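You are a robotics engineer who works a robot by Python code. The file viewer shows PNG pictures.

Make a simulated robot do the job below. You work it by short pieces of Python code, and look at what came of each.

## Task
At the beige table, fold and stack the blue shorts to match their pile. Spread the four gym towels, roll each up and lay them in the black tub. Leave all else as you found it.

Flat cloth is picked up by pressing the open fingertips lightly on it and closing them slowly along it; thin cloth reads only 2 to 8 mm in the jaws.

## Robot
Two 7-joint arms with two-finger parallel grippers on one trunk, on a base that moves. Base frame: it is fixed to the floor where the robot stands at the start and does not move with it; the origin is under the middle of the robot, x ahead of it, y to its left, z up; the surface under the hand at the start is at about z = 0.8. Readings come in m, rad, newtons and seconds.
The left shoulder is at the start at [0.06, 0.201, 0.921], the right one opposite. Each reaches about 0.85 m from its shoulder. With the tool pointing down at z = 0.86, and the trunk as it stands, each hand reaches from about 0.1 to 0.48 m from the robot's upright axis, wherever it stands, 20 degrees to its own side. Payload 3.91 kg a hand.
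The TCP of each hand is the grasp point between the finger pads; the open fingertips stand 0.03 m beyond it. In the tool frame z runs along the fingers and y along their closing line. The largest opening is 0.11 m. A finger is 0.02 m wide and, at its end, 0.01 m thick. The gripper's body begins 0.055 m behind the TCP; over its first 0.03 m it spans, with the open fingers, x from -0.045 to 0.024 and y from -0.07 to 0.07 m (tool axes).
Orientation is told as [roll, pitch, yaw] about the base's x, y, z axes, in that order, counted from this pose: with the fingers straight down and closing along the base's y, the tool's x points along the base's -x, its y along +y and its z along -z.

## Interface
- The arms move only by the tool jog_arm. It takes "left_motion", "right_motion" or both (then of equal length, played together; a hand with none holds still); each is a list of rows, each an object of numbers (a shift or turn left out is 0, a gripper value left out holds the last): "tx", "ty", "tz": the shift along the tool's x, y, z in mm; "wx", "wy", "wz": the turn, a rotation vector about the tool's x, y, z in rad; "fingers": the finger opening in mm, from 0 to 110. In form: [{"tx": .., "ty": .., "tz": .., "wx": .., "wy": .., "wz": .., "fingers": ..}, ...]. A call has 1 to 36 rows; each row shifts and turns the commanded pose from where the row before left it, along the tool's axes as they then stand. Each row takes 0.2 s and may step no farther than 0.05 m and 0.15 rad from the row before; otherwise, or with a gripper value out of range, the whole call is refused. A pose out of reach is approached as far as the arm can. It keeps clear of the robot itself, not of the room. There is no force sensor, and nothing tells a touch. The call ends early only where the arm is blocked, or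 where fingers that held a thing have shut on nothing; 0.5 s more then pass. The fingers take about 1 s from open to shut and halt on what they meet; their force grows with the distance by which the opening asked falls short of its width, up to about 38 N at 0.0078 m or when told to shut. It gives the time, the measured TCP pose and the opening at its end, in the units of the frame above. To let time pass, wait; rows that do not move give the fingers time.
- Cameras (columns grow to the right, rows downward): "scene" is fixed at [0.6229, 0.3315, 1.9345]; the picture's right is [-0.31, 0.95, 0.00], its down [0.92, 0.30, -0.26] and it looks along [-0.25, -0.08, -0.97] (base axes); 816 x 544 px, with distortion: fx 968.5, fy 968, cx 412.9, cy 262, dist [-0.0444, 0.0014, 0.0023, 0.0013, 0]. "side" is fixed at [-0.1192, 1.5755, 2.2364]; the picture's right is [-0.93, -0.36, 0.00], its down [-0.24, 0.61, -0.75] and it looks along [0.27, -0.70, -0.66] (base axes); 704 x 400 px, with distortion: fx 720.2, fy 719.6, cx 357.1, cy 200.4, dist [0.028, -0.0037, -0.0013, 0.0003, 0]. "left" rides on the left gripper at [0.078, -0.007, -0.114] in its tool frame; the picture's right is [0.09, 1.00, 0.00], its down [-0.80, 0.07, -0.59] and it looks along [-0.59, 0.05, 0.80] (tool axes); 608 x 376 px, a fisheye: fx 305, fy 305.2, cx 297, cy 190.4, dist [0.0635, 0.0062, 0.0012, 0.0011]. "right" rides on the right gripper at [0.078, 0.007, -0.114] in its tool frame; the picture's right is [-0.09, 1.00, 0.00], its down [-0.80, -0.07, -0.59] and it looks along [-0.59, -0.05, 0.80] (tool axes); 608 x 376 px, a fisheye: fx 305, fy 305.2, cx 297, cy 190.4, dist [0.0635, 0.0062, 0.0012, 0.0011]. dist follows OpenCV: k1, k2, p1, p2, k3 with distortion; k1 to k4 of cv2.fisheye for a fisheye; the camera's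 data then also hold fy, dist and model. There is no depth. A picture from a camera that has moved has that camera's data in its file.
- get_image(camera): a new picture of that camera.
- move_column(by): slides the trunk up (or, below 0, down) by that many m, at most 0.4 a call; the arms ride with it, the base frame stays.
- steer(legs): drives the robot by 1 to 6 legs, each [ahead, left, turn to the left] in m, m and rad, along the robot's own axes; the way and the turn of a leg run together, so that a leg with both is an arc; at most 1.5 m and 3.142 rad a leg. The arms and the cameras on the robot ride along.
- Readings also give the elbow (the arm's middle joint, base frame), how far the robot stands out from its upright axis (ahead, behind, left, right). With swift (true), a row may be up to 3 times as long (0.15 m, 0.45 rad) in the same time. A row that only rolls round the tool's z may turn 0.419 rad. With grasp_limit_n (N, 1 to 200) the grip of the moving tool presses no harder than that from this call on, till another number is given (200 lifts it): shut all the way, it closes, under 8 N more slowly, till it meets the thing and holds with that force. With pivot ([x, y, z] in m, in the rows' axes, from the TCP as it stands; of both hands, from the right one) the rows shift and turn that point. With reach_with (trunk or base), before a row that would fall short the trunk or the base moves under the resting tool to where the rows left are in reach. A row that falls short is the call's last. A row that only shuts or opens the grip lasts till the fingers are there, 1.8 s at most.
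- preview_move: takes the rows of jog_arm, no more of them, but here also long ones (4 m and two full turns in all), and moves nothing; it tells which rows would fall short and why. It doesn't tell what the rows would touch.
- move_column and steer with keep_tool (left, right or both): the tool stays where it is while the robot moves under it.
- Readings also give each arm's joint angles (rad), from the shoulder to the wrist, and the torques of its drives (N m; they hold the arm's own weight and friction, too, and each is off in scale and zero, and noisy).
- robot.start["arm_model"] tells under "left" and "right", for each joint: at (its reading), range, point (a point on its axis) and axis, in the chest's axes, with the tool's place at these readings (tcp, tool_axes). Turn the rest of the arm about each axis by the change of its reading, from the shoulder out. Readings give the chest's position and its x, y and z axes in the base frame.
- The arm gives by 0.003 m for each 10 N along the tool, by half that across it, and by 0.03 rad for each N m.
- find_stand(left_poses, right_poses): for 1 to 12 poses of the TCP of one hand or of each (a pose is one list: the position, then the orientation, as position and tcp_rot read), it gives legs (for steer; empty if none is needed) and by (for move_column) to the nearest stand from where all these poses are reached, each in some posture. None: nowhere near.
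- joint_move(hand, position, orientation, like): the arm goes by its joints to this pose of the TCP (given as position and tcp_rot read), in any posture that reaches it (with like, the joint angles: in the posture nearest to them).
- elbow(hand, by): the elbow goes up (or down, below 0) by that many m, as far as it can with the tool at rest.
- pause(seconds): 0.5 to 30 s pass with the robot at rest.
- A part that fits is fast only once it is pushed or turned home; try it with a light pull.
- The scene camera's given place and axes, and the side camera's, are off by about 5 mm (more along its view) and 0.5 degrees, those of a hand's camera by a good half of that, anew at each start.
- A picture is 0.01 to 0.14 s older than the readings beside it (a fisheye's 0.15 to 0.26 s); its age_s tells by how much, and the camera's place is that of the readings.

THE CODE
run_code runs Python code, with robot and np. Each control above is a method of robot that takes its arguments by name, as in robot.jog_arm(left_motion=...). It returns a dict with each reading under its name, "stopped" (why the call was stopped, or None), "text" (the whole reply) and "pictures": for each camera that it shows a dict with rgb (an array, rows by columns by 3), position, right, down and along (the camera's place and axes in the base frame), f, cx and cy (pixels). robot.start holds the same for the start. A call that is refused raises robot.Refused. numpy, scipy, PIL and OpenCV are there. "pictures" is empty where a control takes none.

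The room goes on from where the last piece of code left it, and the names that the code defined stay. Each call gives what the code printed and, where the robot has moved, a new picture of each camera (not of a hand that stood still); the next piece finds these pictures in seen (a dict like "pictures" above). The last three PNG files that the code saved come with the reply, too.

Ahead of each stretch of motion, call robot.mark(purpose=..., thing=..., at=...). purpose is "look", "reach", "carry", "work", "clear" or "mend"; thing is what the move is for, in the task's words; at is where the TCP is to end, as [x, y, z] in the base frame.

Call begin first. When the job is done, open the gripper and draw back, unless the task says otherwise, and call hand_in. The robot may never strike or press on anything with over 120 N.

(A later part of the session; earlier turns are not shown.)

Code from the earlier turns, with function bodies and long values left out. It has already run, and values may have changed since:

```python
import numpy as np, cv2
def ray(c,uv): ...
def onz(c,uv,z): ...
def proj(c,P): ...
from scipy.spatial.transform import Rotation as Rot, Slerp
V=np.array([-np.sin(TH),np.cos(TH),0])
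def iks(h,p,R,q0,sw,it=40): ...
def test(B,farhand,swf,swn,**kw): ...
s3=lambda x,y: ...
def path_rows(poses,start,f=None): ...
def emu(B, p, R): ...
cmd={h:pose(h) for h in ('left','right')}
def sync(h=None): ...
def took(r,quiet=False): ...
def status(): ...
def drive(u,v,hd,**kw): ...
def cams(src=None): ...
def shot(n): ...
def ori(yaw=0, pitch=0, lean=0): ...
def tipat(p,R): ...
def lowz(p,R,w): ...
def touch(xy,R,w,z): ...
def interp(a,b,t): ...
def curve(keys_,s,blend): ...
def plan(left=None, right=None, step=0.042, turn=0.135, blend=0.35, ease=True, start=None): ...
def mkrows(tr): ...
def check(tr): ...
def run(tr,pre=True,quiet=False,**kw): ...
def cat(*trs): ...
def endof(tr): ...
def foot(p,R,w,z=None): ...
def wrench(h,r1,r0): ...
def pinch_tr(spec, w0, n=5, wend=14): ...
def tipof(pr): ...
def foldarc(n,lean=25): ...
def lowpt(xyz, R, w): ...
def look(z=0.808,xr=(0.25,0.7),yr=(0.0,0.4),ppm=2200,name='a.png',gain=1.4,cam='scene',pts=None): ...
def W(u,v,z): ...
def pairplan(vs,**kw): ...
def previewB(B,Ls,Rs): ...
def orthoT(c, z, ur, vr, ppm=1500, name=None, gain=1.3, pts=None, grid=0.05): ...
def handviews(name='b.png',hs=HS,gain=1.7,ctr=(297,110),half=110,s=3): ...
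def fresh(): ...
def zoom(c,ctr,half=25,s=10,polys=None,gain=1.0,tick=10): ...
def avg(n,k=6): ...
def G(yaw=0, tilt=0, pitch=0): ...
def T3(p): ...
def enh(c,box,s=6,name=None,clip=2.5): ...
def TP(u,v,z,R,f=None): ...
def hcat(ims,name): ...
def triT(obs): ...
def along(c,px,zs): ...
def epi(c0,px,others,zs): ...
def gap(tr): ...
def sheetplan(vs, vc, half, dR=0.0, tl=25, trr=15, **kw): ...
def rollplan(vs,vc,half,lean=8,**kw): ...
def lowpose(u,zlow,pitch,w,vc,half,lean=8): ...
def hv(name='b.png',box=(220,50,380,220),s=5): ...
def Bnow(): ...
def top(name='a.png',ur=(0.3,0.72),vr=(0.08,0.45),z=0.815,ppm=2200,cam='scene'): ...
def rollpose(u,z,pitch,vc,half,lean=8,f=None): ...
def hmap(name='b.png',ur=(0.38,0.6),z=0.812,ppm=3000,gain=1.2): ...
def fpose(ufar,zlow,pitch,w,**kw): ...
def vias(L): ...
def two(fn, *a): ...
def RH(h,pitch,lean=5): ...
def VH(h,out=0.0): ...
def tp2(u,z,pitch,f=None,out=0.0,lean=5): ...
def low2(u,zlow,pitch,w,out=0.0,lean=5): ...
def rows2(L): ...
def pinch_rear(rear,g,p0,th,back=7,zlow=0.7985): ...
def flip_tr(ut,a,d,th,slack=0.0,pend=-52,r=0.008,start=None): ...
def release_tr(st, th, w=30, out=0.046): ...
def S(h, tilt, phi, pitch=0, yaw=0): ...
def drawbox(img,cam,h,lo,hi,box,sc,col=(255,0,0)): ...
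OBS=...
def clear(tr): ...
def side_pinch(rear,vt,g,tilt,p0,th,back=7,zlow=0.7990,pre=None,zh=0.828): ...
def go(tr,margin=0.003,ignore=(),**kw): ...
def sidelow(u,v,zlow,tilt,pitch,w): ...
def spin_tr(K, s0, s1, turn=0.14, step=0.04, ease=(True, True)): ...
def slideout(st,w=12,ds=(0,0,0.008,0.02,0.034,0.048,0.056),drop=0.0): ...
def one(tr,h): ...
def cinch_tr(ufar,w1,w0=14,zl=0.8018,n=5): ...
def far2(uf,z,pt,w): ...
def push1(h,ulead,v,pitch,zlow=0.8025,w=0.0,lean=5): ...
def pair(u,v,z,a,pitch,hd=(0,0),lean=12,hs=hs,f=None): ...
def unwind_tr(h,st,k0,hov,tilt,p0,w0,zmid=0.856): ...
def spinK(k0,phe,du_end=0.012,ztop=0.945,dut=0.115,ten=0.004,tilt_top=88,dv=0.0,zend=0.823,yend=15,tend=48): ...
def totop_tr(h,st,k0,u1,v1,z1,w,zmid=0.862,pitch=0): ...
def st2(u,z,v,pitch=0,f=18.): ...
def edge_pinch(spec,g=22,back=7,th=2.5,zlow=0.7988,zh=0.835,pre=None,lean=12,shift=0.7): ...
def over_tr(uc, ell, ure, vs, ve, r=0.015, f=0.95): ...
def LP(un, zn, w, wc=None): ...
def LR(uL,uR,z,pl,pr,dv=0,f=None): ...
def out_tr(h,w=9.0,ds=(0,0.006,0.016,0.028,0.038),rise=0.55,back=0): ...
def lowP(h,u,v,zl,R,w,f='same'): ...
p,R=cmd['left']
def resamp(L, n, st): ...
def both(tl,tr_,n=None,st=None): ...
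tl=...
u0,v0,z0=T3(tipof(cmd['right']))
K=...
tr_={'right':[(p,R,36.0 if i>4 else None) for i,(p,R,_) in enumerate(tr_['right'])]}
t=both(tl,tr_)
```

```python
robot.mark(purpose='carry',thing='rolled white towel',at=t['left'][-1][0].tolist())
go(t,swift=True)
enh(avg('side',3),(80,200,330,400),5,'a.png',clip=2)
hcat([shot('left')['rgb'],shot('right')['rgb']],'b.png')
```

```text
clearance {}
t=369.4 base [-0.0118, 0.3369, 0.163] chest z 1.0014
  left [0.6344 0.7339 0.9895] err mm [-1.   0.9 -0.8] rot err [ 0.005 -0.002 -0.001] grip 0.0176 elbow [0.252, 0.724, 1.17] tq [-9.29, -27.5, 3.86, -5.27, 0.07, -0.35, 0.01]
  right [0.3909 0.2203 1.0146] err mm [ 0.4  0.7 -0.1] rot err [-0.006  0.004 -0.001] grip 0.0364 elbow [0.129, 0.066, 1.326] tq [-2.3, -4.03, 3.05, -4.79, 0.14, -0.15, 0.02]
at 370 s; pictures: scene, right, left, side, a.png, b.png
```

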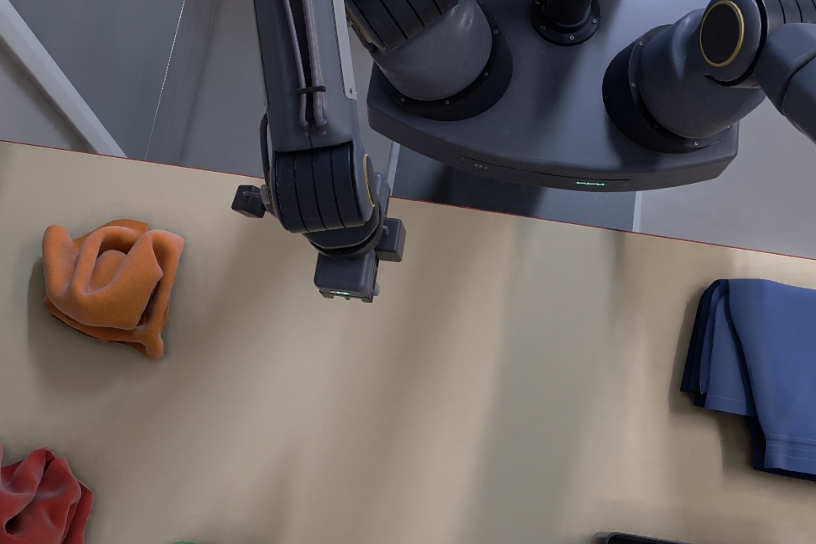

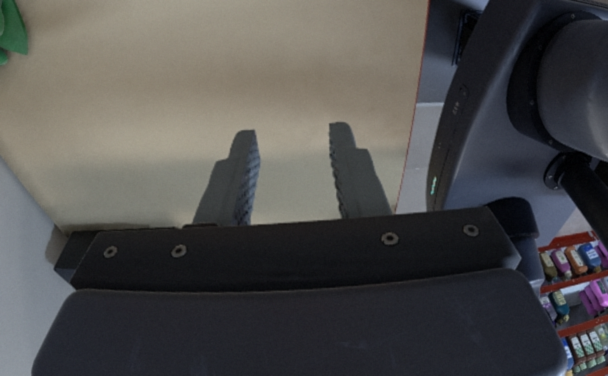

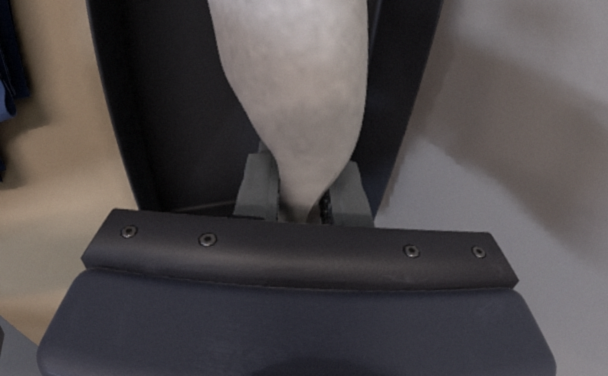

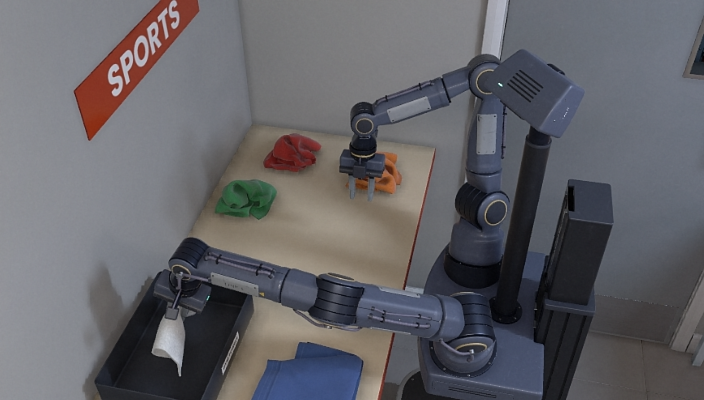

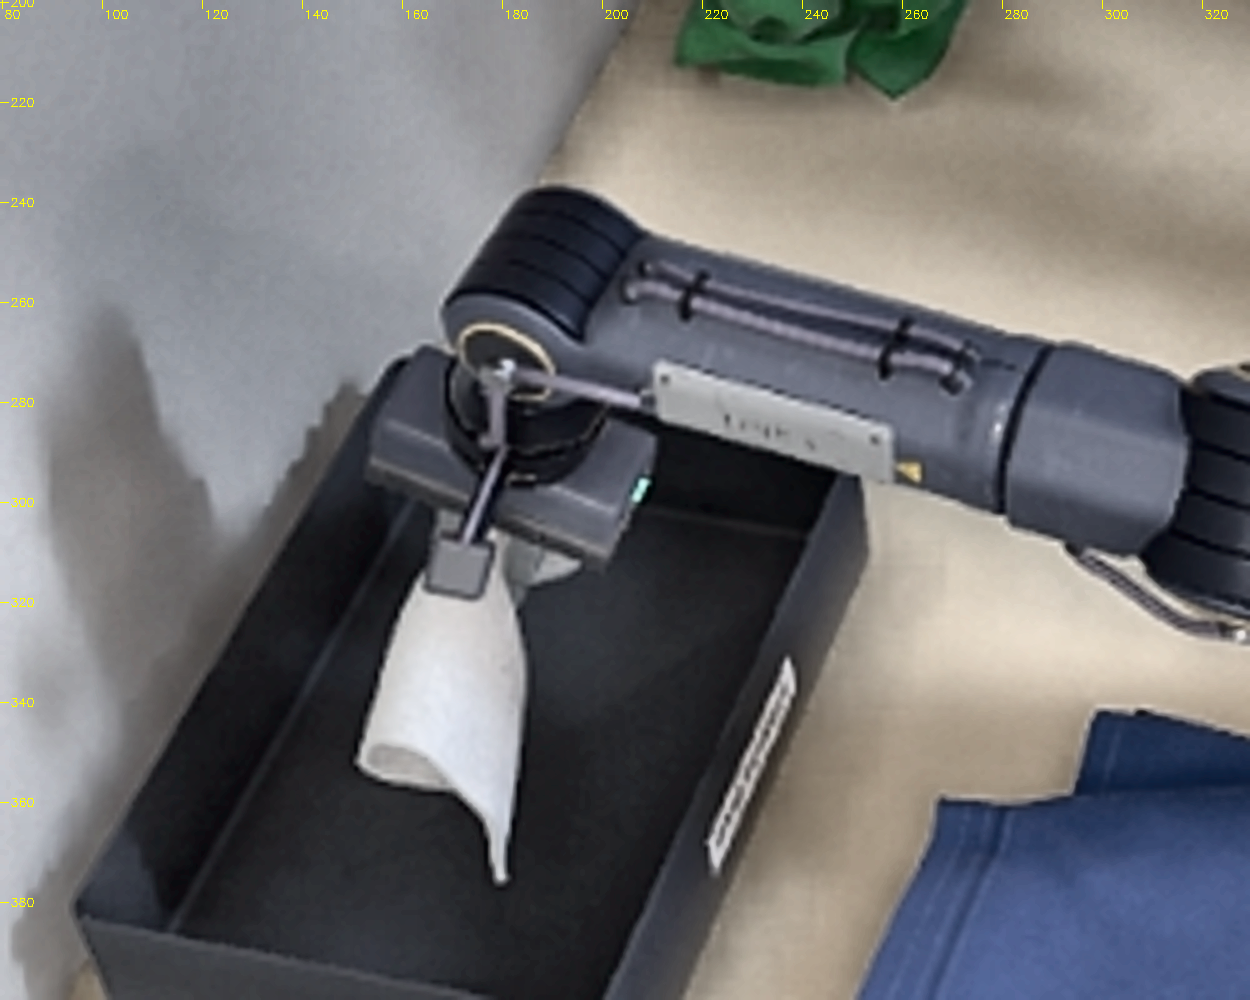

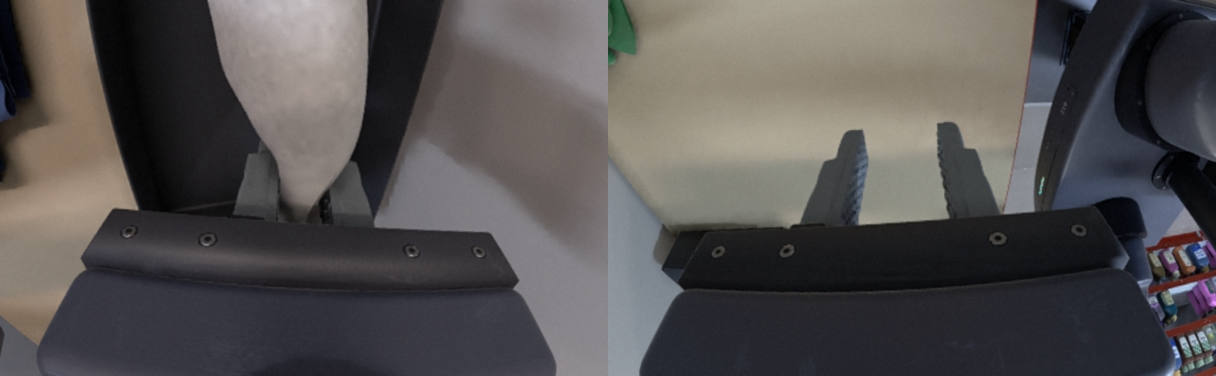

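```python
c=shot('side')
def onv(c,px,v):
    d=ray(c,px)[0]; o=np.array(c['position']); t=(v-o@V)/(d@V); return T3(o+d*t).round(3)
for px,v in [((180,376),0.757),((151,353),0.74),((196,313),0.53),((184,334),0.72)]: print(px,onv(c,px,v))
cl=shot('left')
for px in [(86,0),(108,120),(135,208),(443,0),(416,100),(377,222)]: print(px,T3(onz(cl,px,0.888)).round(3))
print(proj(c,tipof(cmd['left'])))
enh(cl,(60,0,480,240),3,'a.png',clip=4)
```

```text
(180, 376) [0.693 0.757 0.931]
(151, 353) [0.76  0.74  0.971]
(196, 313) [0.758 0.53  0.858]
(184, 334) [0.683 0.72  1.031]
(86, 0) [0.64  0.694 0.888]
(108, 120) [0.637 0.614 0.888]
(135, 208) [0.636 0.529 0.888]
(443, 0) [0.89  0.701 0.888]
(416, 100) [0.891 0.61  0.888]
(377, 222) [0.895 0.445 0.888]
[[176.8329 314.5124]]
at 370 s; pictures: a.png
```

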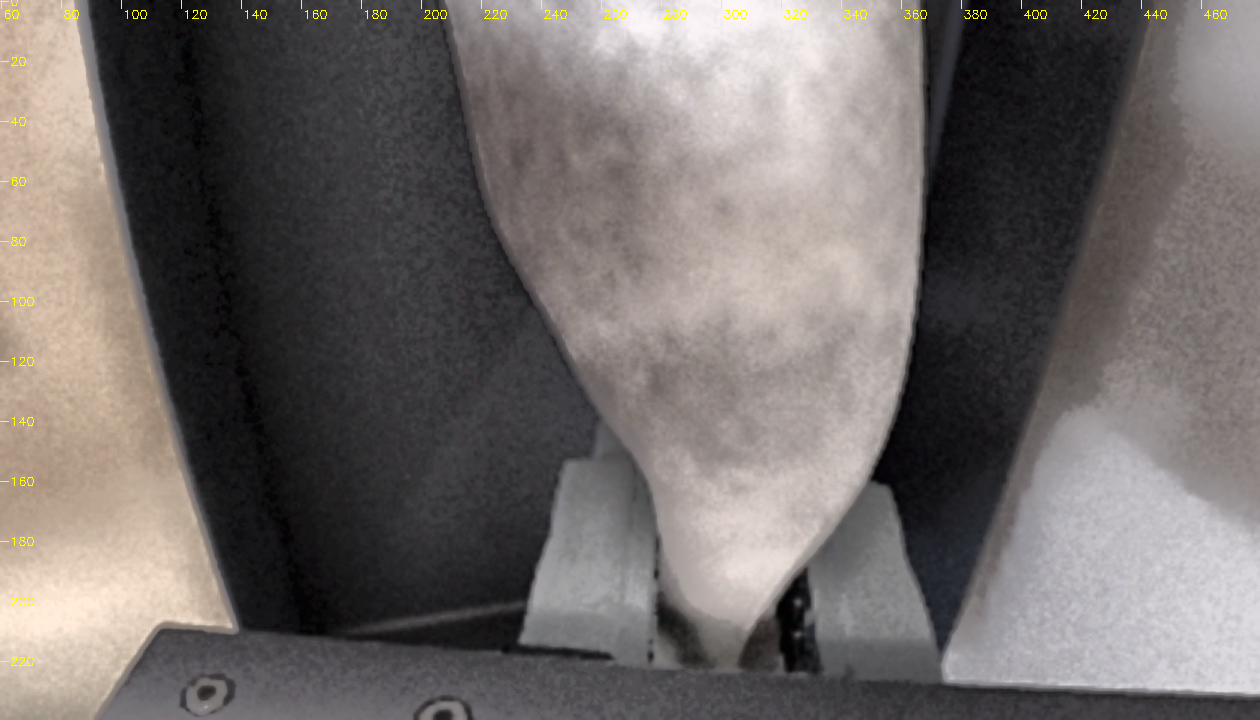

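```python
vv=0.620
tA=plan(left=[TP(0.815,vv,0.915,RH('left',39)),TP(0.834,vv,0.862,RH('left',44)),TP(0.802,vv,0.838,RH('left',35))],step=[0.035,0.025,0.02])
tB=plan(left=[TP(0.755,vv,0.828,RH('left',19)),TP(0.715,vv,0.822,RH('left',6)),TP(0.680,vv,0.816,RH('left',0))],step=0.02,start=endof(tA))
print(clear(cat(tA,tB)),check(cat(tA,tB)))
robot.mark(purpose='carry',thing='rolled white towel',at=tB['left'][-1][0].tolist())
go(tA)
enh(avg('side',3),(80,240,290,400),6,'a.png',clip=2)
```

```text
{('left', 'tubN'): (0.009, 12)} every row is in reach
clearance {}
t=371.9 base [-0.0118, 0.3369, 0.163] chest z 1.0021
  left [0.6777 0.7386 0.8625] err mm [-0.1  0.9  0. ] rot err [-0.003 -0.008  0.   ] grip 0.0172 elbow [0.259, 0.751, 1.124] tq [-8.67, -27.78, 4.39, -4.14, 0.05, -0.45, -0.05]
  right [0.3909 0.2203 1.0146] err mm [ 0.4  0.7 -0.1] rot err [-0.006  0.004 -0.001] grip 0.0364 elbow [0.129, 0.067, 1.327] tq [-2.55, -3.07, 3.13, -5.04, 0.2, 0.01, 0.05]
at 372 s; pictures: scene, left, side, a.png
```

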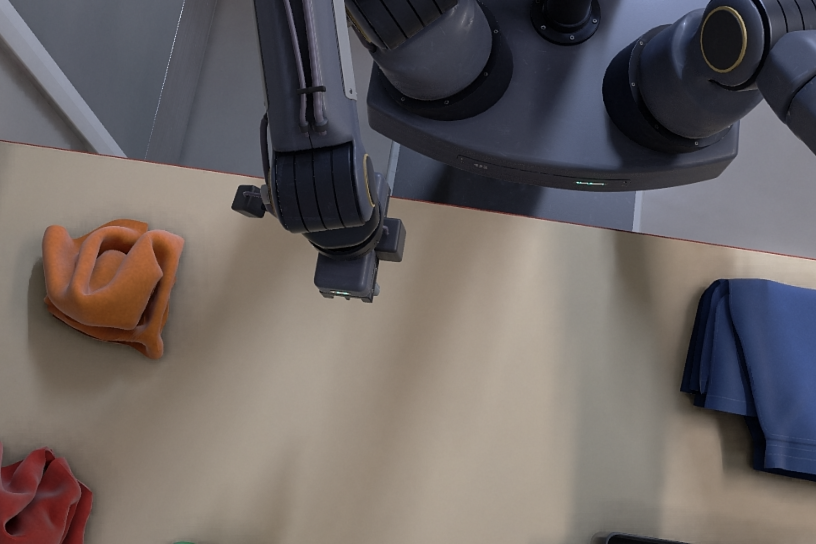

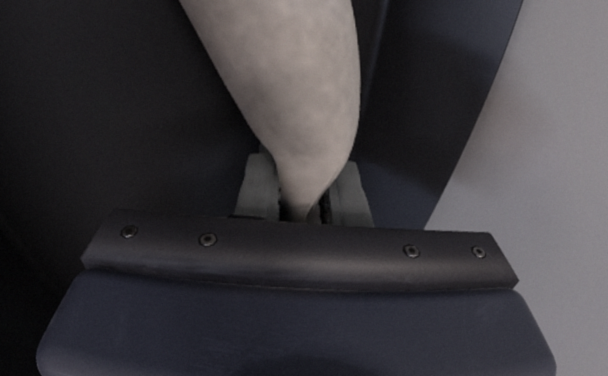

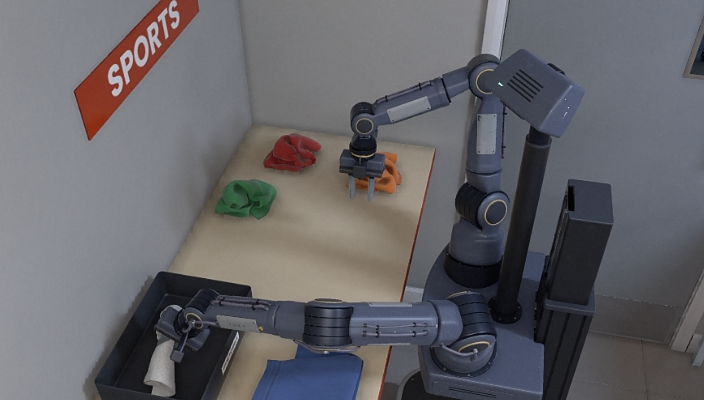

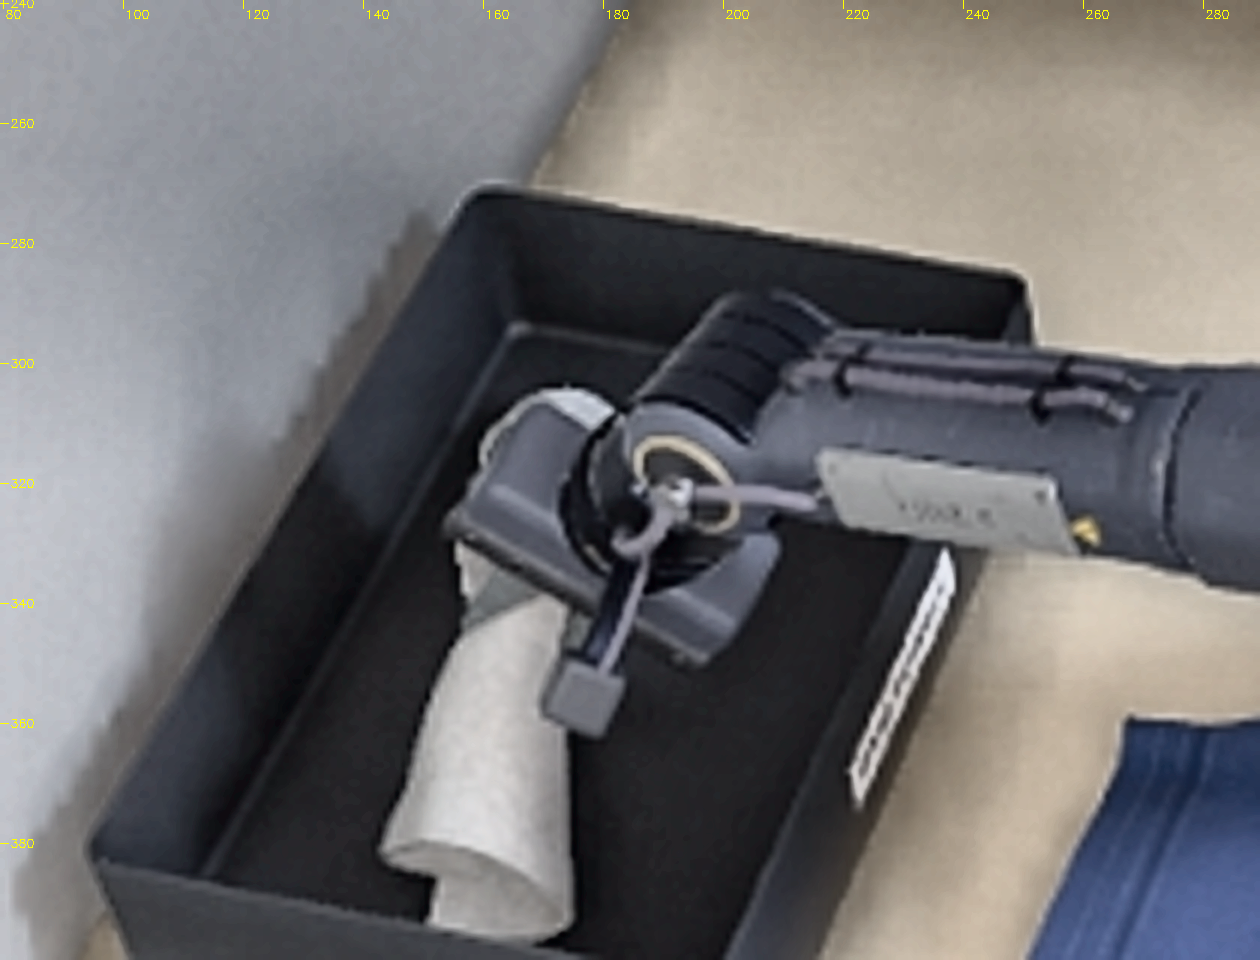

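```python
go(tB,quiet=True)
enh(avg('side',3),(120,240,290,400),5,'a.png',clip=2)
Rl=RH('left',0)
tC=cat({'left':[TP(0.683,vv,0.816,Rl,30.),TP(0.687,vv,0.816,Rl,44.),TP(0.690,vv,0.817,Rl,52.),TP(0.690,vv,0.822,Rl,52.)]},)
tD=plan(left=[TP(0.690,vv,0.865,Rl,52.),TP(0.675,vv,0.925,RH('left',4),52.)],step=[0.02,0.035],start=endof(tC))
robot.mark(purpose='clear',thing='rolled white towel',at=tD['left'][-1][0].tolist())
go(cat(tC,tD))
enh(avg('side',3),(80,240,290,400),6,'b.png',clip=2)
```

```text
clearance {('left', 'tubN'): (0.009, 4)}
clearance {('left', 'tubN'): (0.009, 0)}
t=376.7 base [-0.0118, 0.3369, 0.163] chest z 1.0012
  left [0.5671 0.7211 0.9542] err mm [-0.1  0.9 -0.6] rot err [ 0.002 -0.003  0.001] grip 0.0517 elbow [0.236, 0.734, 1.18] tq [-7.92, -24.74, 3.75, -4.77, 0.1, -0.06, -0.02]
  right [0.3909 0.2202 1.0146] err mm [ 0.4  0.6 -0.1] rot err [-0.006  0.004 -0.001] grip 0.0364 elbow [0.129, 0.066, 1.326] tq [-2.58, -3.72, 3.11, -5.07, 0.21, -0.01, 0.06]
at 377 s; pictures: scene, left, side, a.png, b.png
```

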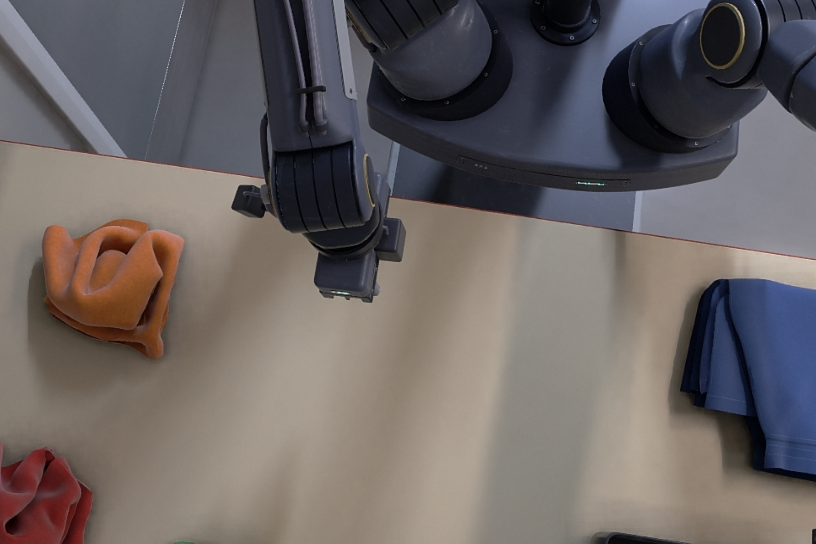

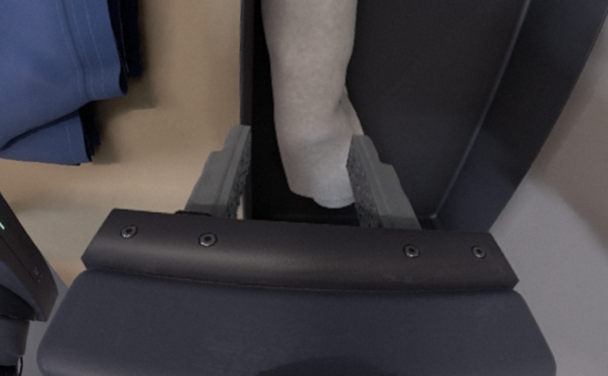

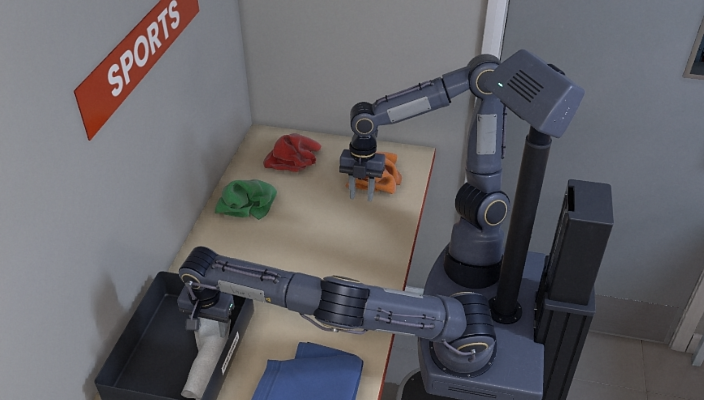

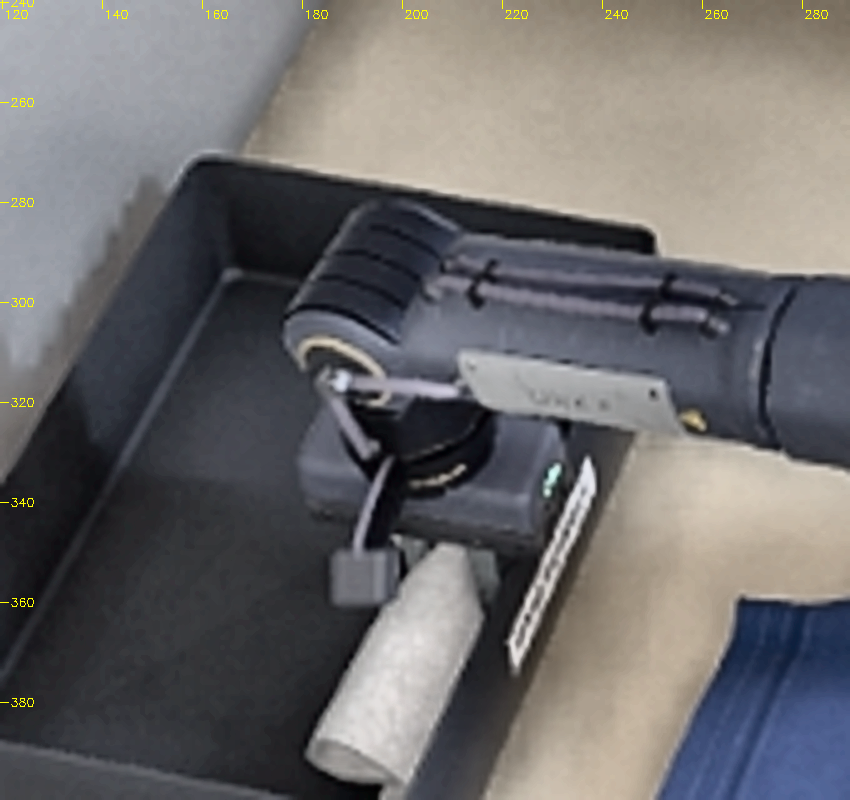

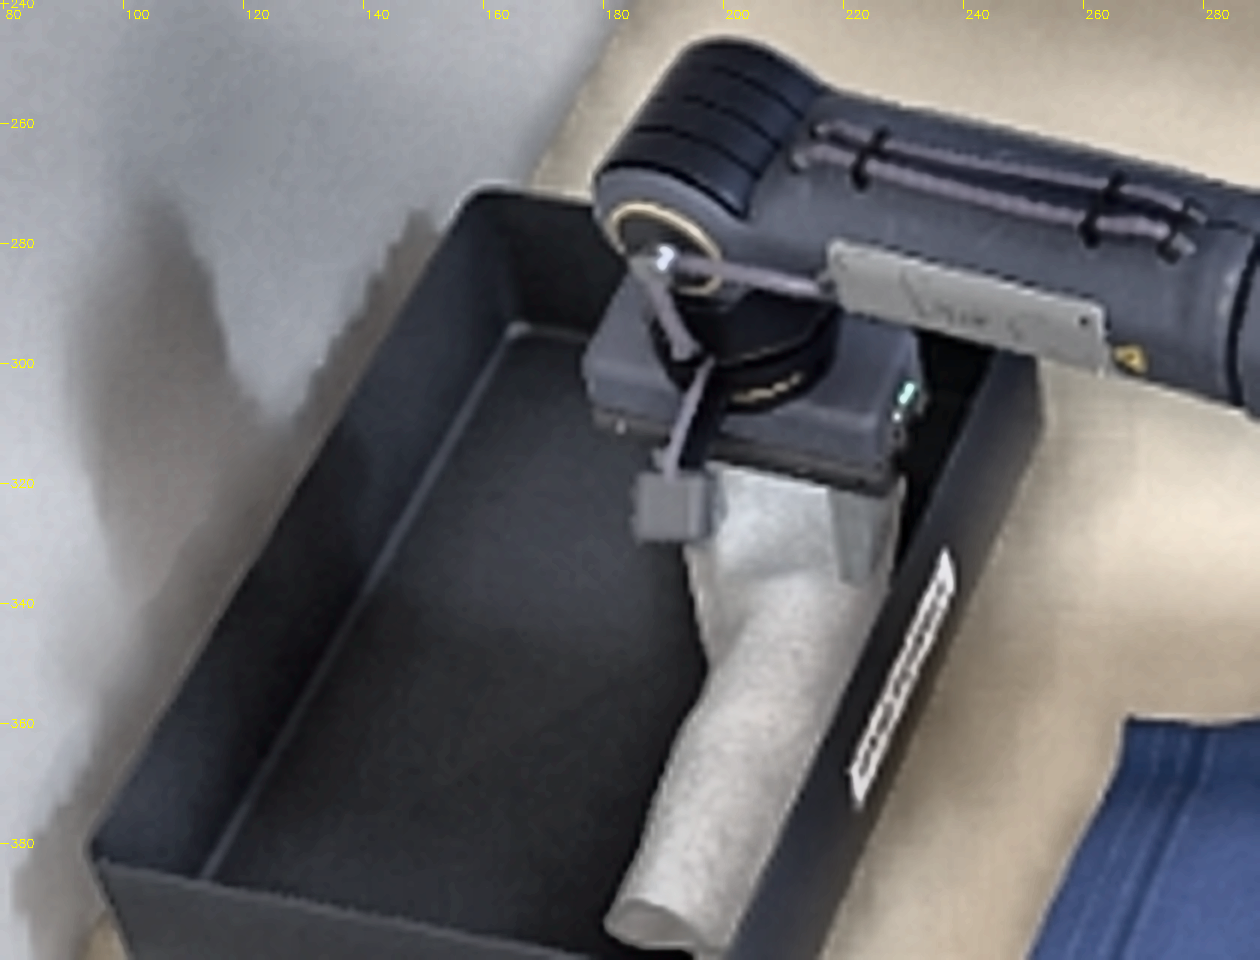

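```python
cl=shot('left'); orthoT(cl,0.825,(0.62,0.9),(0.43,0.8),2400,'a.png',gain=1.5,grid=0.02)
cs=avg('scene'); enh(cs,(25,200,205,375),6,'b.png',clip=2.5)
cd=avg('side'); enh(cd,(200,120,420,230),6,'c.png',clip=2.5)
```

```text
at 377 s; pictures: a.png, b.png, c.png
```

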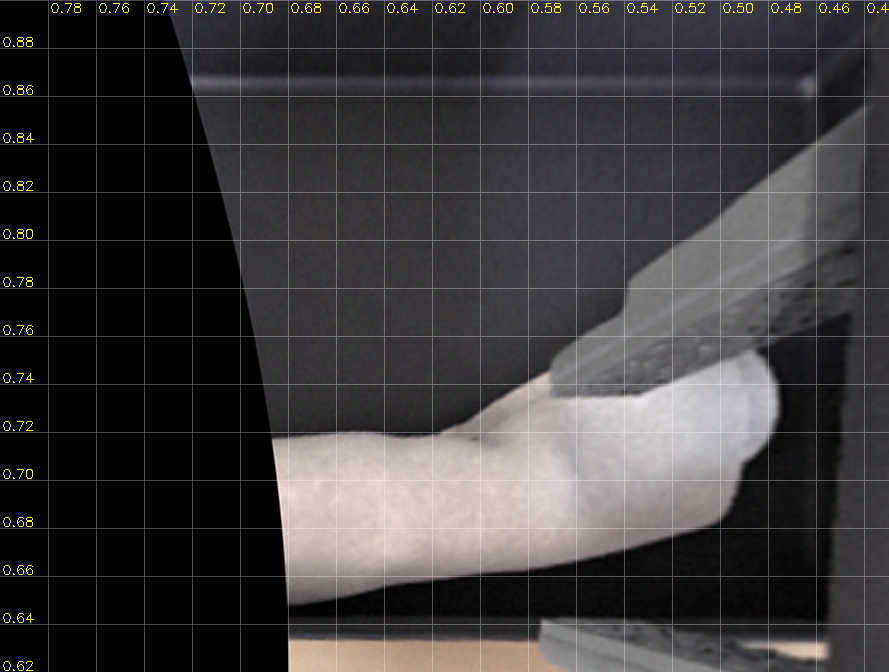

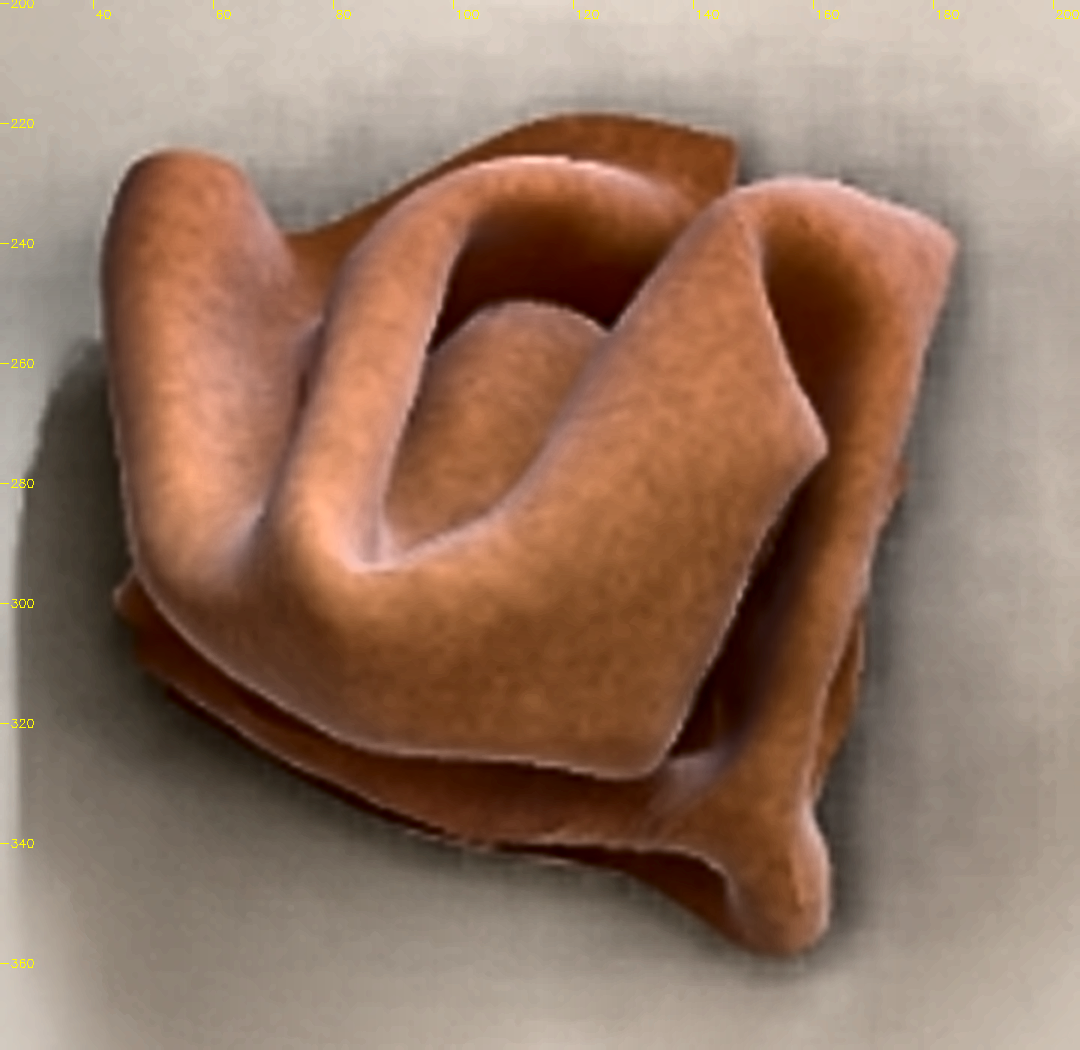

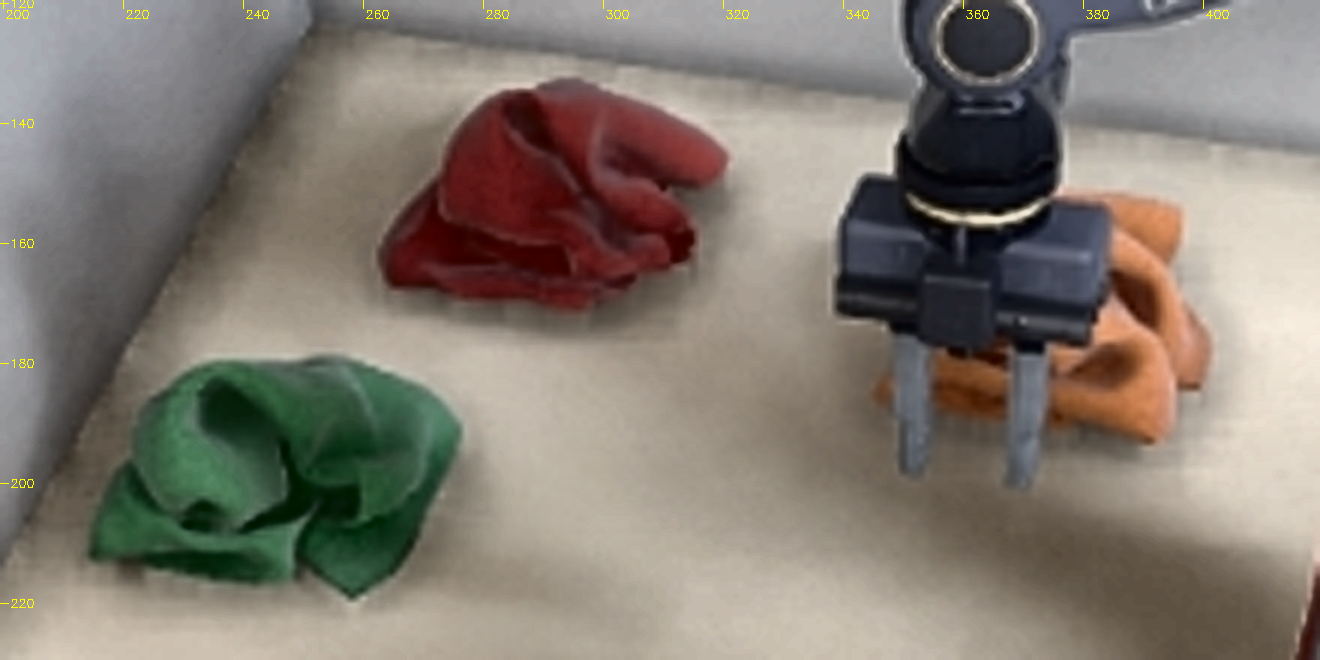

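```python
v1=0.520
def LP(u,v,zl,p,w,h='left',lean=5,f='same'): return lowP(h,u,v,zl,RH(h,p,lean),w,f)
t=plan(left=[TP(0.745,0.555,0.905,RH('left',14),4.),LP(0.792,v1,0.850,19,4),LP(0.792,v1,0.8075,18,4)],step=[0.04,0.035,0.02])
t2=plan(left=[LP(0.730,v1,0.8075,4,4)],step=0.016,start=endof(t))
t3=plan(left=[LP(0.742,v1,0.812,6,4),LP(0.745,v1+0.02,0.87,10,4),TP(0.70,0.56,0.94,RH('left',8),36.)],step=[0.015,0.035,0.04],start=endof(t2))
robot.mark(purpose='mend',thing='rolled white towel',at=t2['left'][-1][0].tolist())
print(check(cat(t,t2,t3)),clear(t3))
go(cat(t,t2),quiet=True)
robot.mark(purpose='clear',thing='rolled white towel',at=t3['left'][-1][0].tolist())
go(t3)
cl=shot('left'); orthoT(cl,0.825,(0.62,0.9),(0.43,0.8),2400,'a.png',gain=1.5,grid=0.02)
enh(avg('side',3),(80,240,290,400),6,'b.png',clip=2)
```

```text
every row is in reach {('left', 'tubN'): (0.022, 0)}
clearance {('left', 'tubN'): (0.016, 12)}
clearance {('left', 'tubN'): (0.022, 0)}
t=381.8 base [-0.0118, 0.3369, 0.163] chest z 1.0019
  left [0.599  0.665  0.9688] err mm [-0.3  0.5 -0.8] rot err [-0.004 -0.005 -0.002] grip 0.0358 elbow [0.254, 0.71, 1.181] tq [-9.11, -24.79, 3.83, -4.88, 0.14, -0.02, 0.01]
  right [0.3911 0.2201 1.0145] err mm [ 0.6  0.5 -0.2] rot err [-0.006  0.004 -0.001] grip 0.0364 elbow [0.13, 0.067, 1.326] tq [-2.68, -3.63, 3.12, -4.95, 0.18, -0.02, 0.11]
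at 382 s; pictures: scene, left, side, a.png, b.png
```

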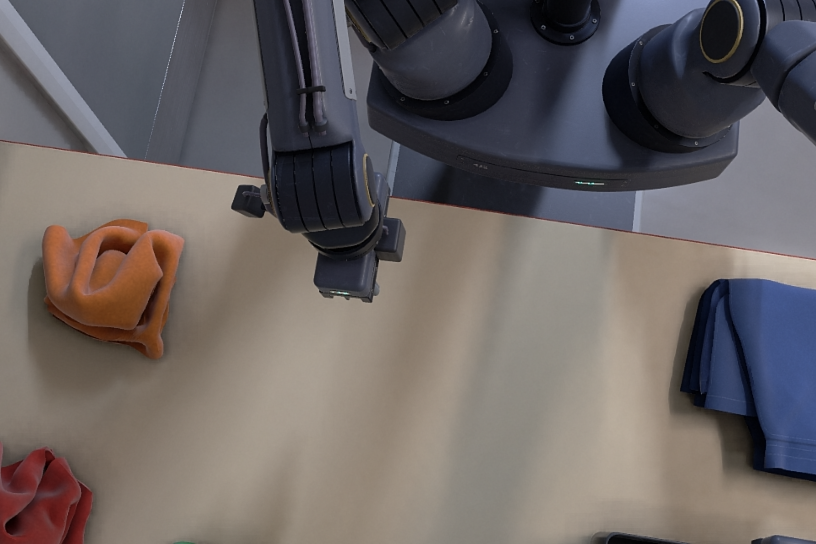

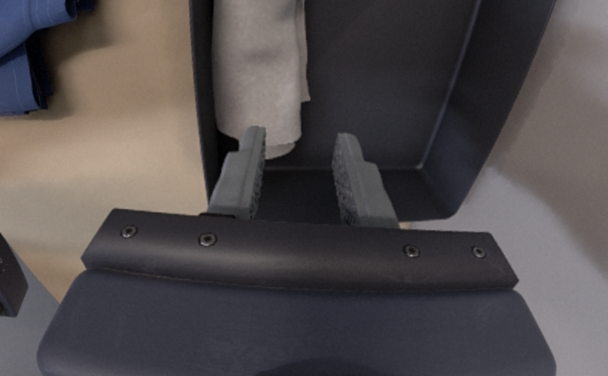

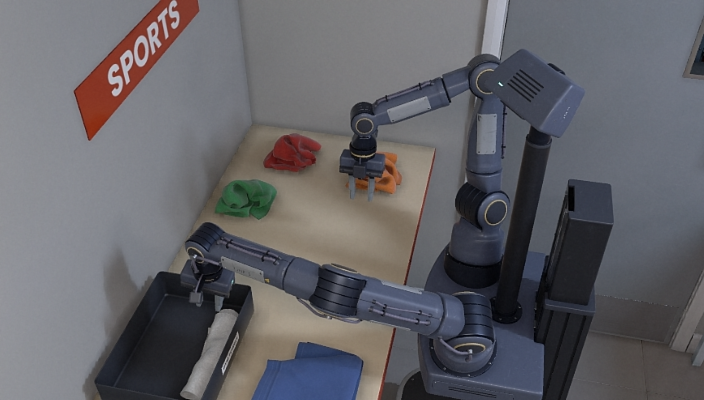

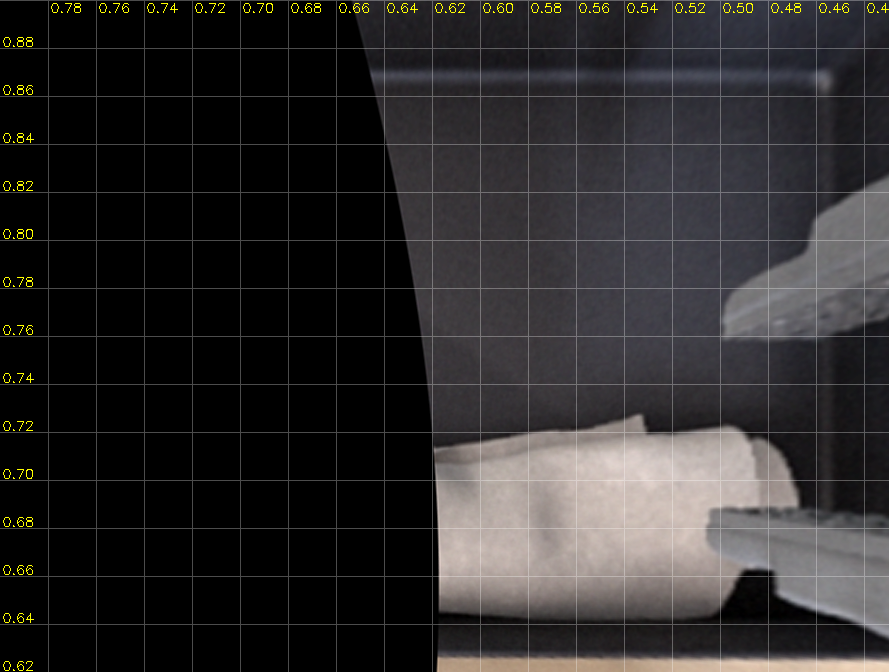

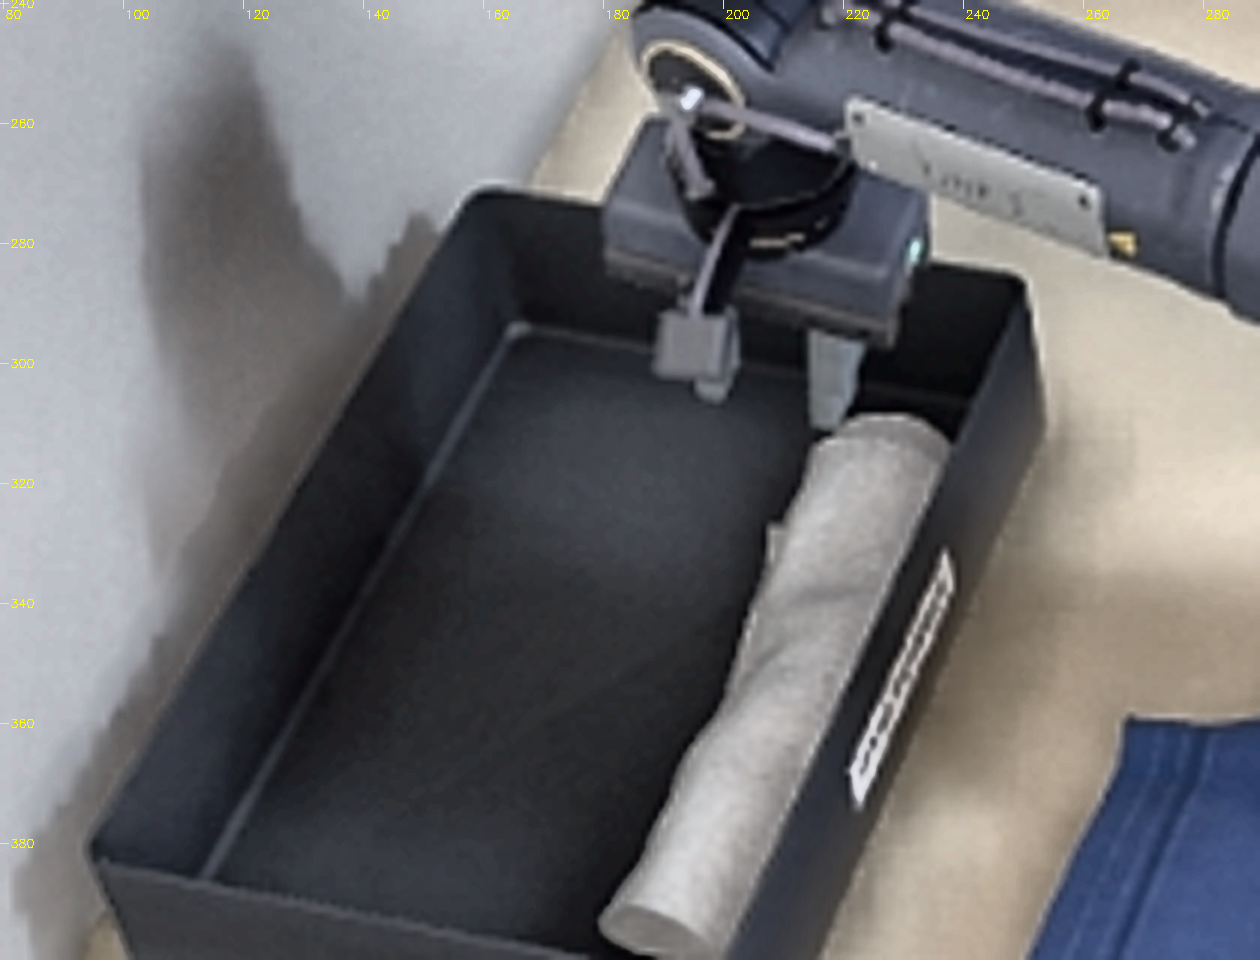

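```python
OBS['roll1']=((0.645,0.72),(0.47,0.76),0.848)
vc=0.20
robot.mark(purpose='reach',thing='orange towel',at=(cmd['right'][0]-V*0.135).tolist())
drive(0.04,vc,9)
cs=avg('scene'); enh(cs,(25,200,205,375),6,'a.png',clip=2.5)
cd=avg('side'); enh(cd,(335,140,415,205),14,'b.png',clip=2.5)
print(T3(onz(cs,(185,542),0.82)))
```

```text
t=383.4 base [0.0094, 0.2053, 0.149] chest z 1.0019
  left [0.6198 0.5268 0.9686] err mm [0. 0. 0.] rot err [0. 0. 0.] grip 0.0358 elbow [0.276, 0.573, 1.181] tq [-9.03, -25.06, 3.86, -4.87, 0.07, -0.05, -0.02]
  right [0.4102 0.0832 1.0145] err mm [0. 0. 0.] rot err [0. 0. 0.] grip 0.0364 elbow [0.148, -0.069, 1.326] tq [-2.4, -3.82, 3.11, -4.86, 0.25, -0.02, 0.05]
base uv [0.0414 0.2013]
[ 0.7198 -0.0087  0.82  ]
at 383 s; pictures: scene, right, left, side, a.png, b.png
```

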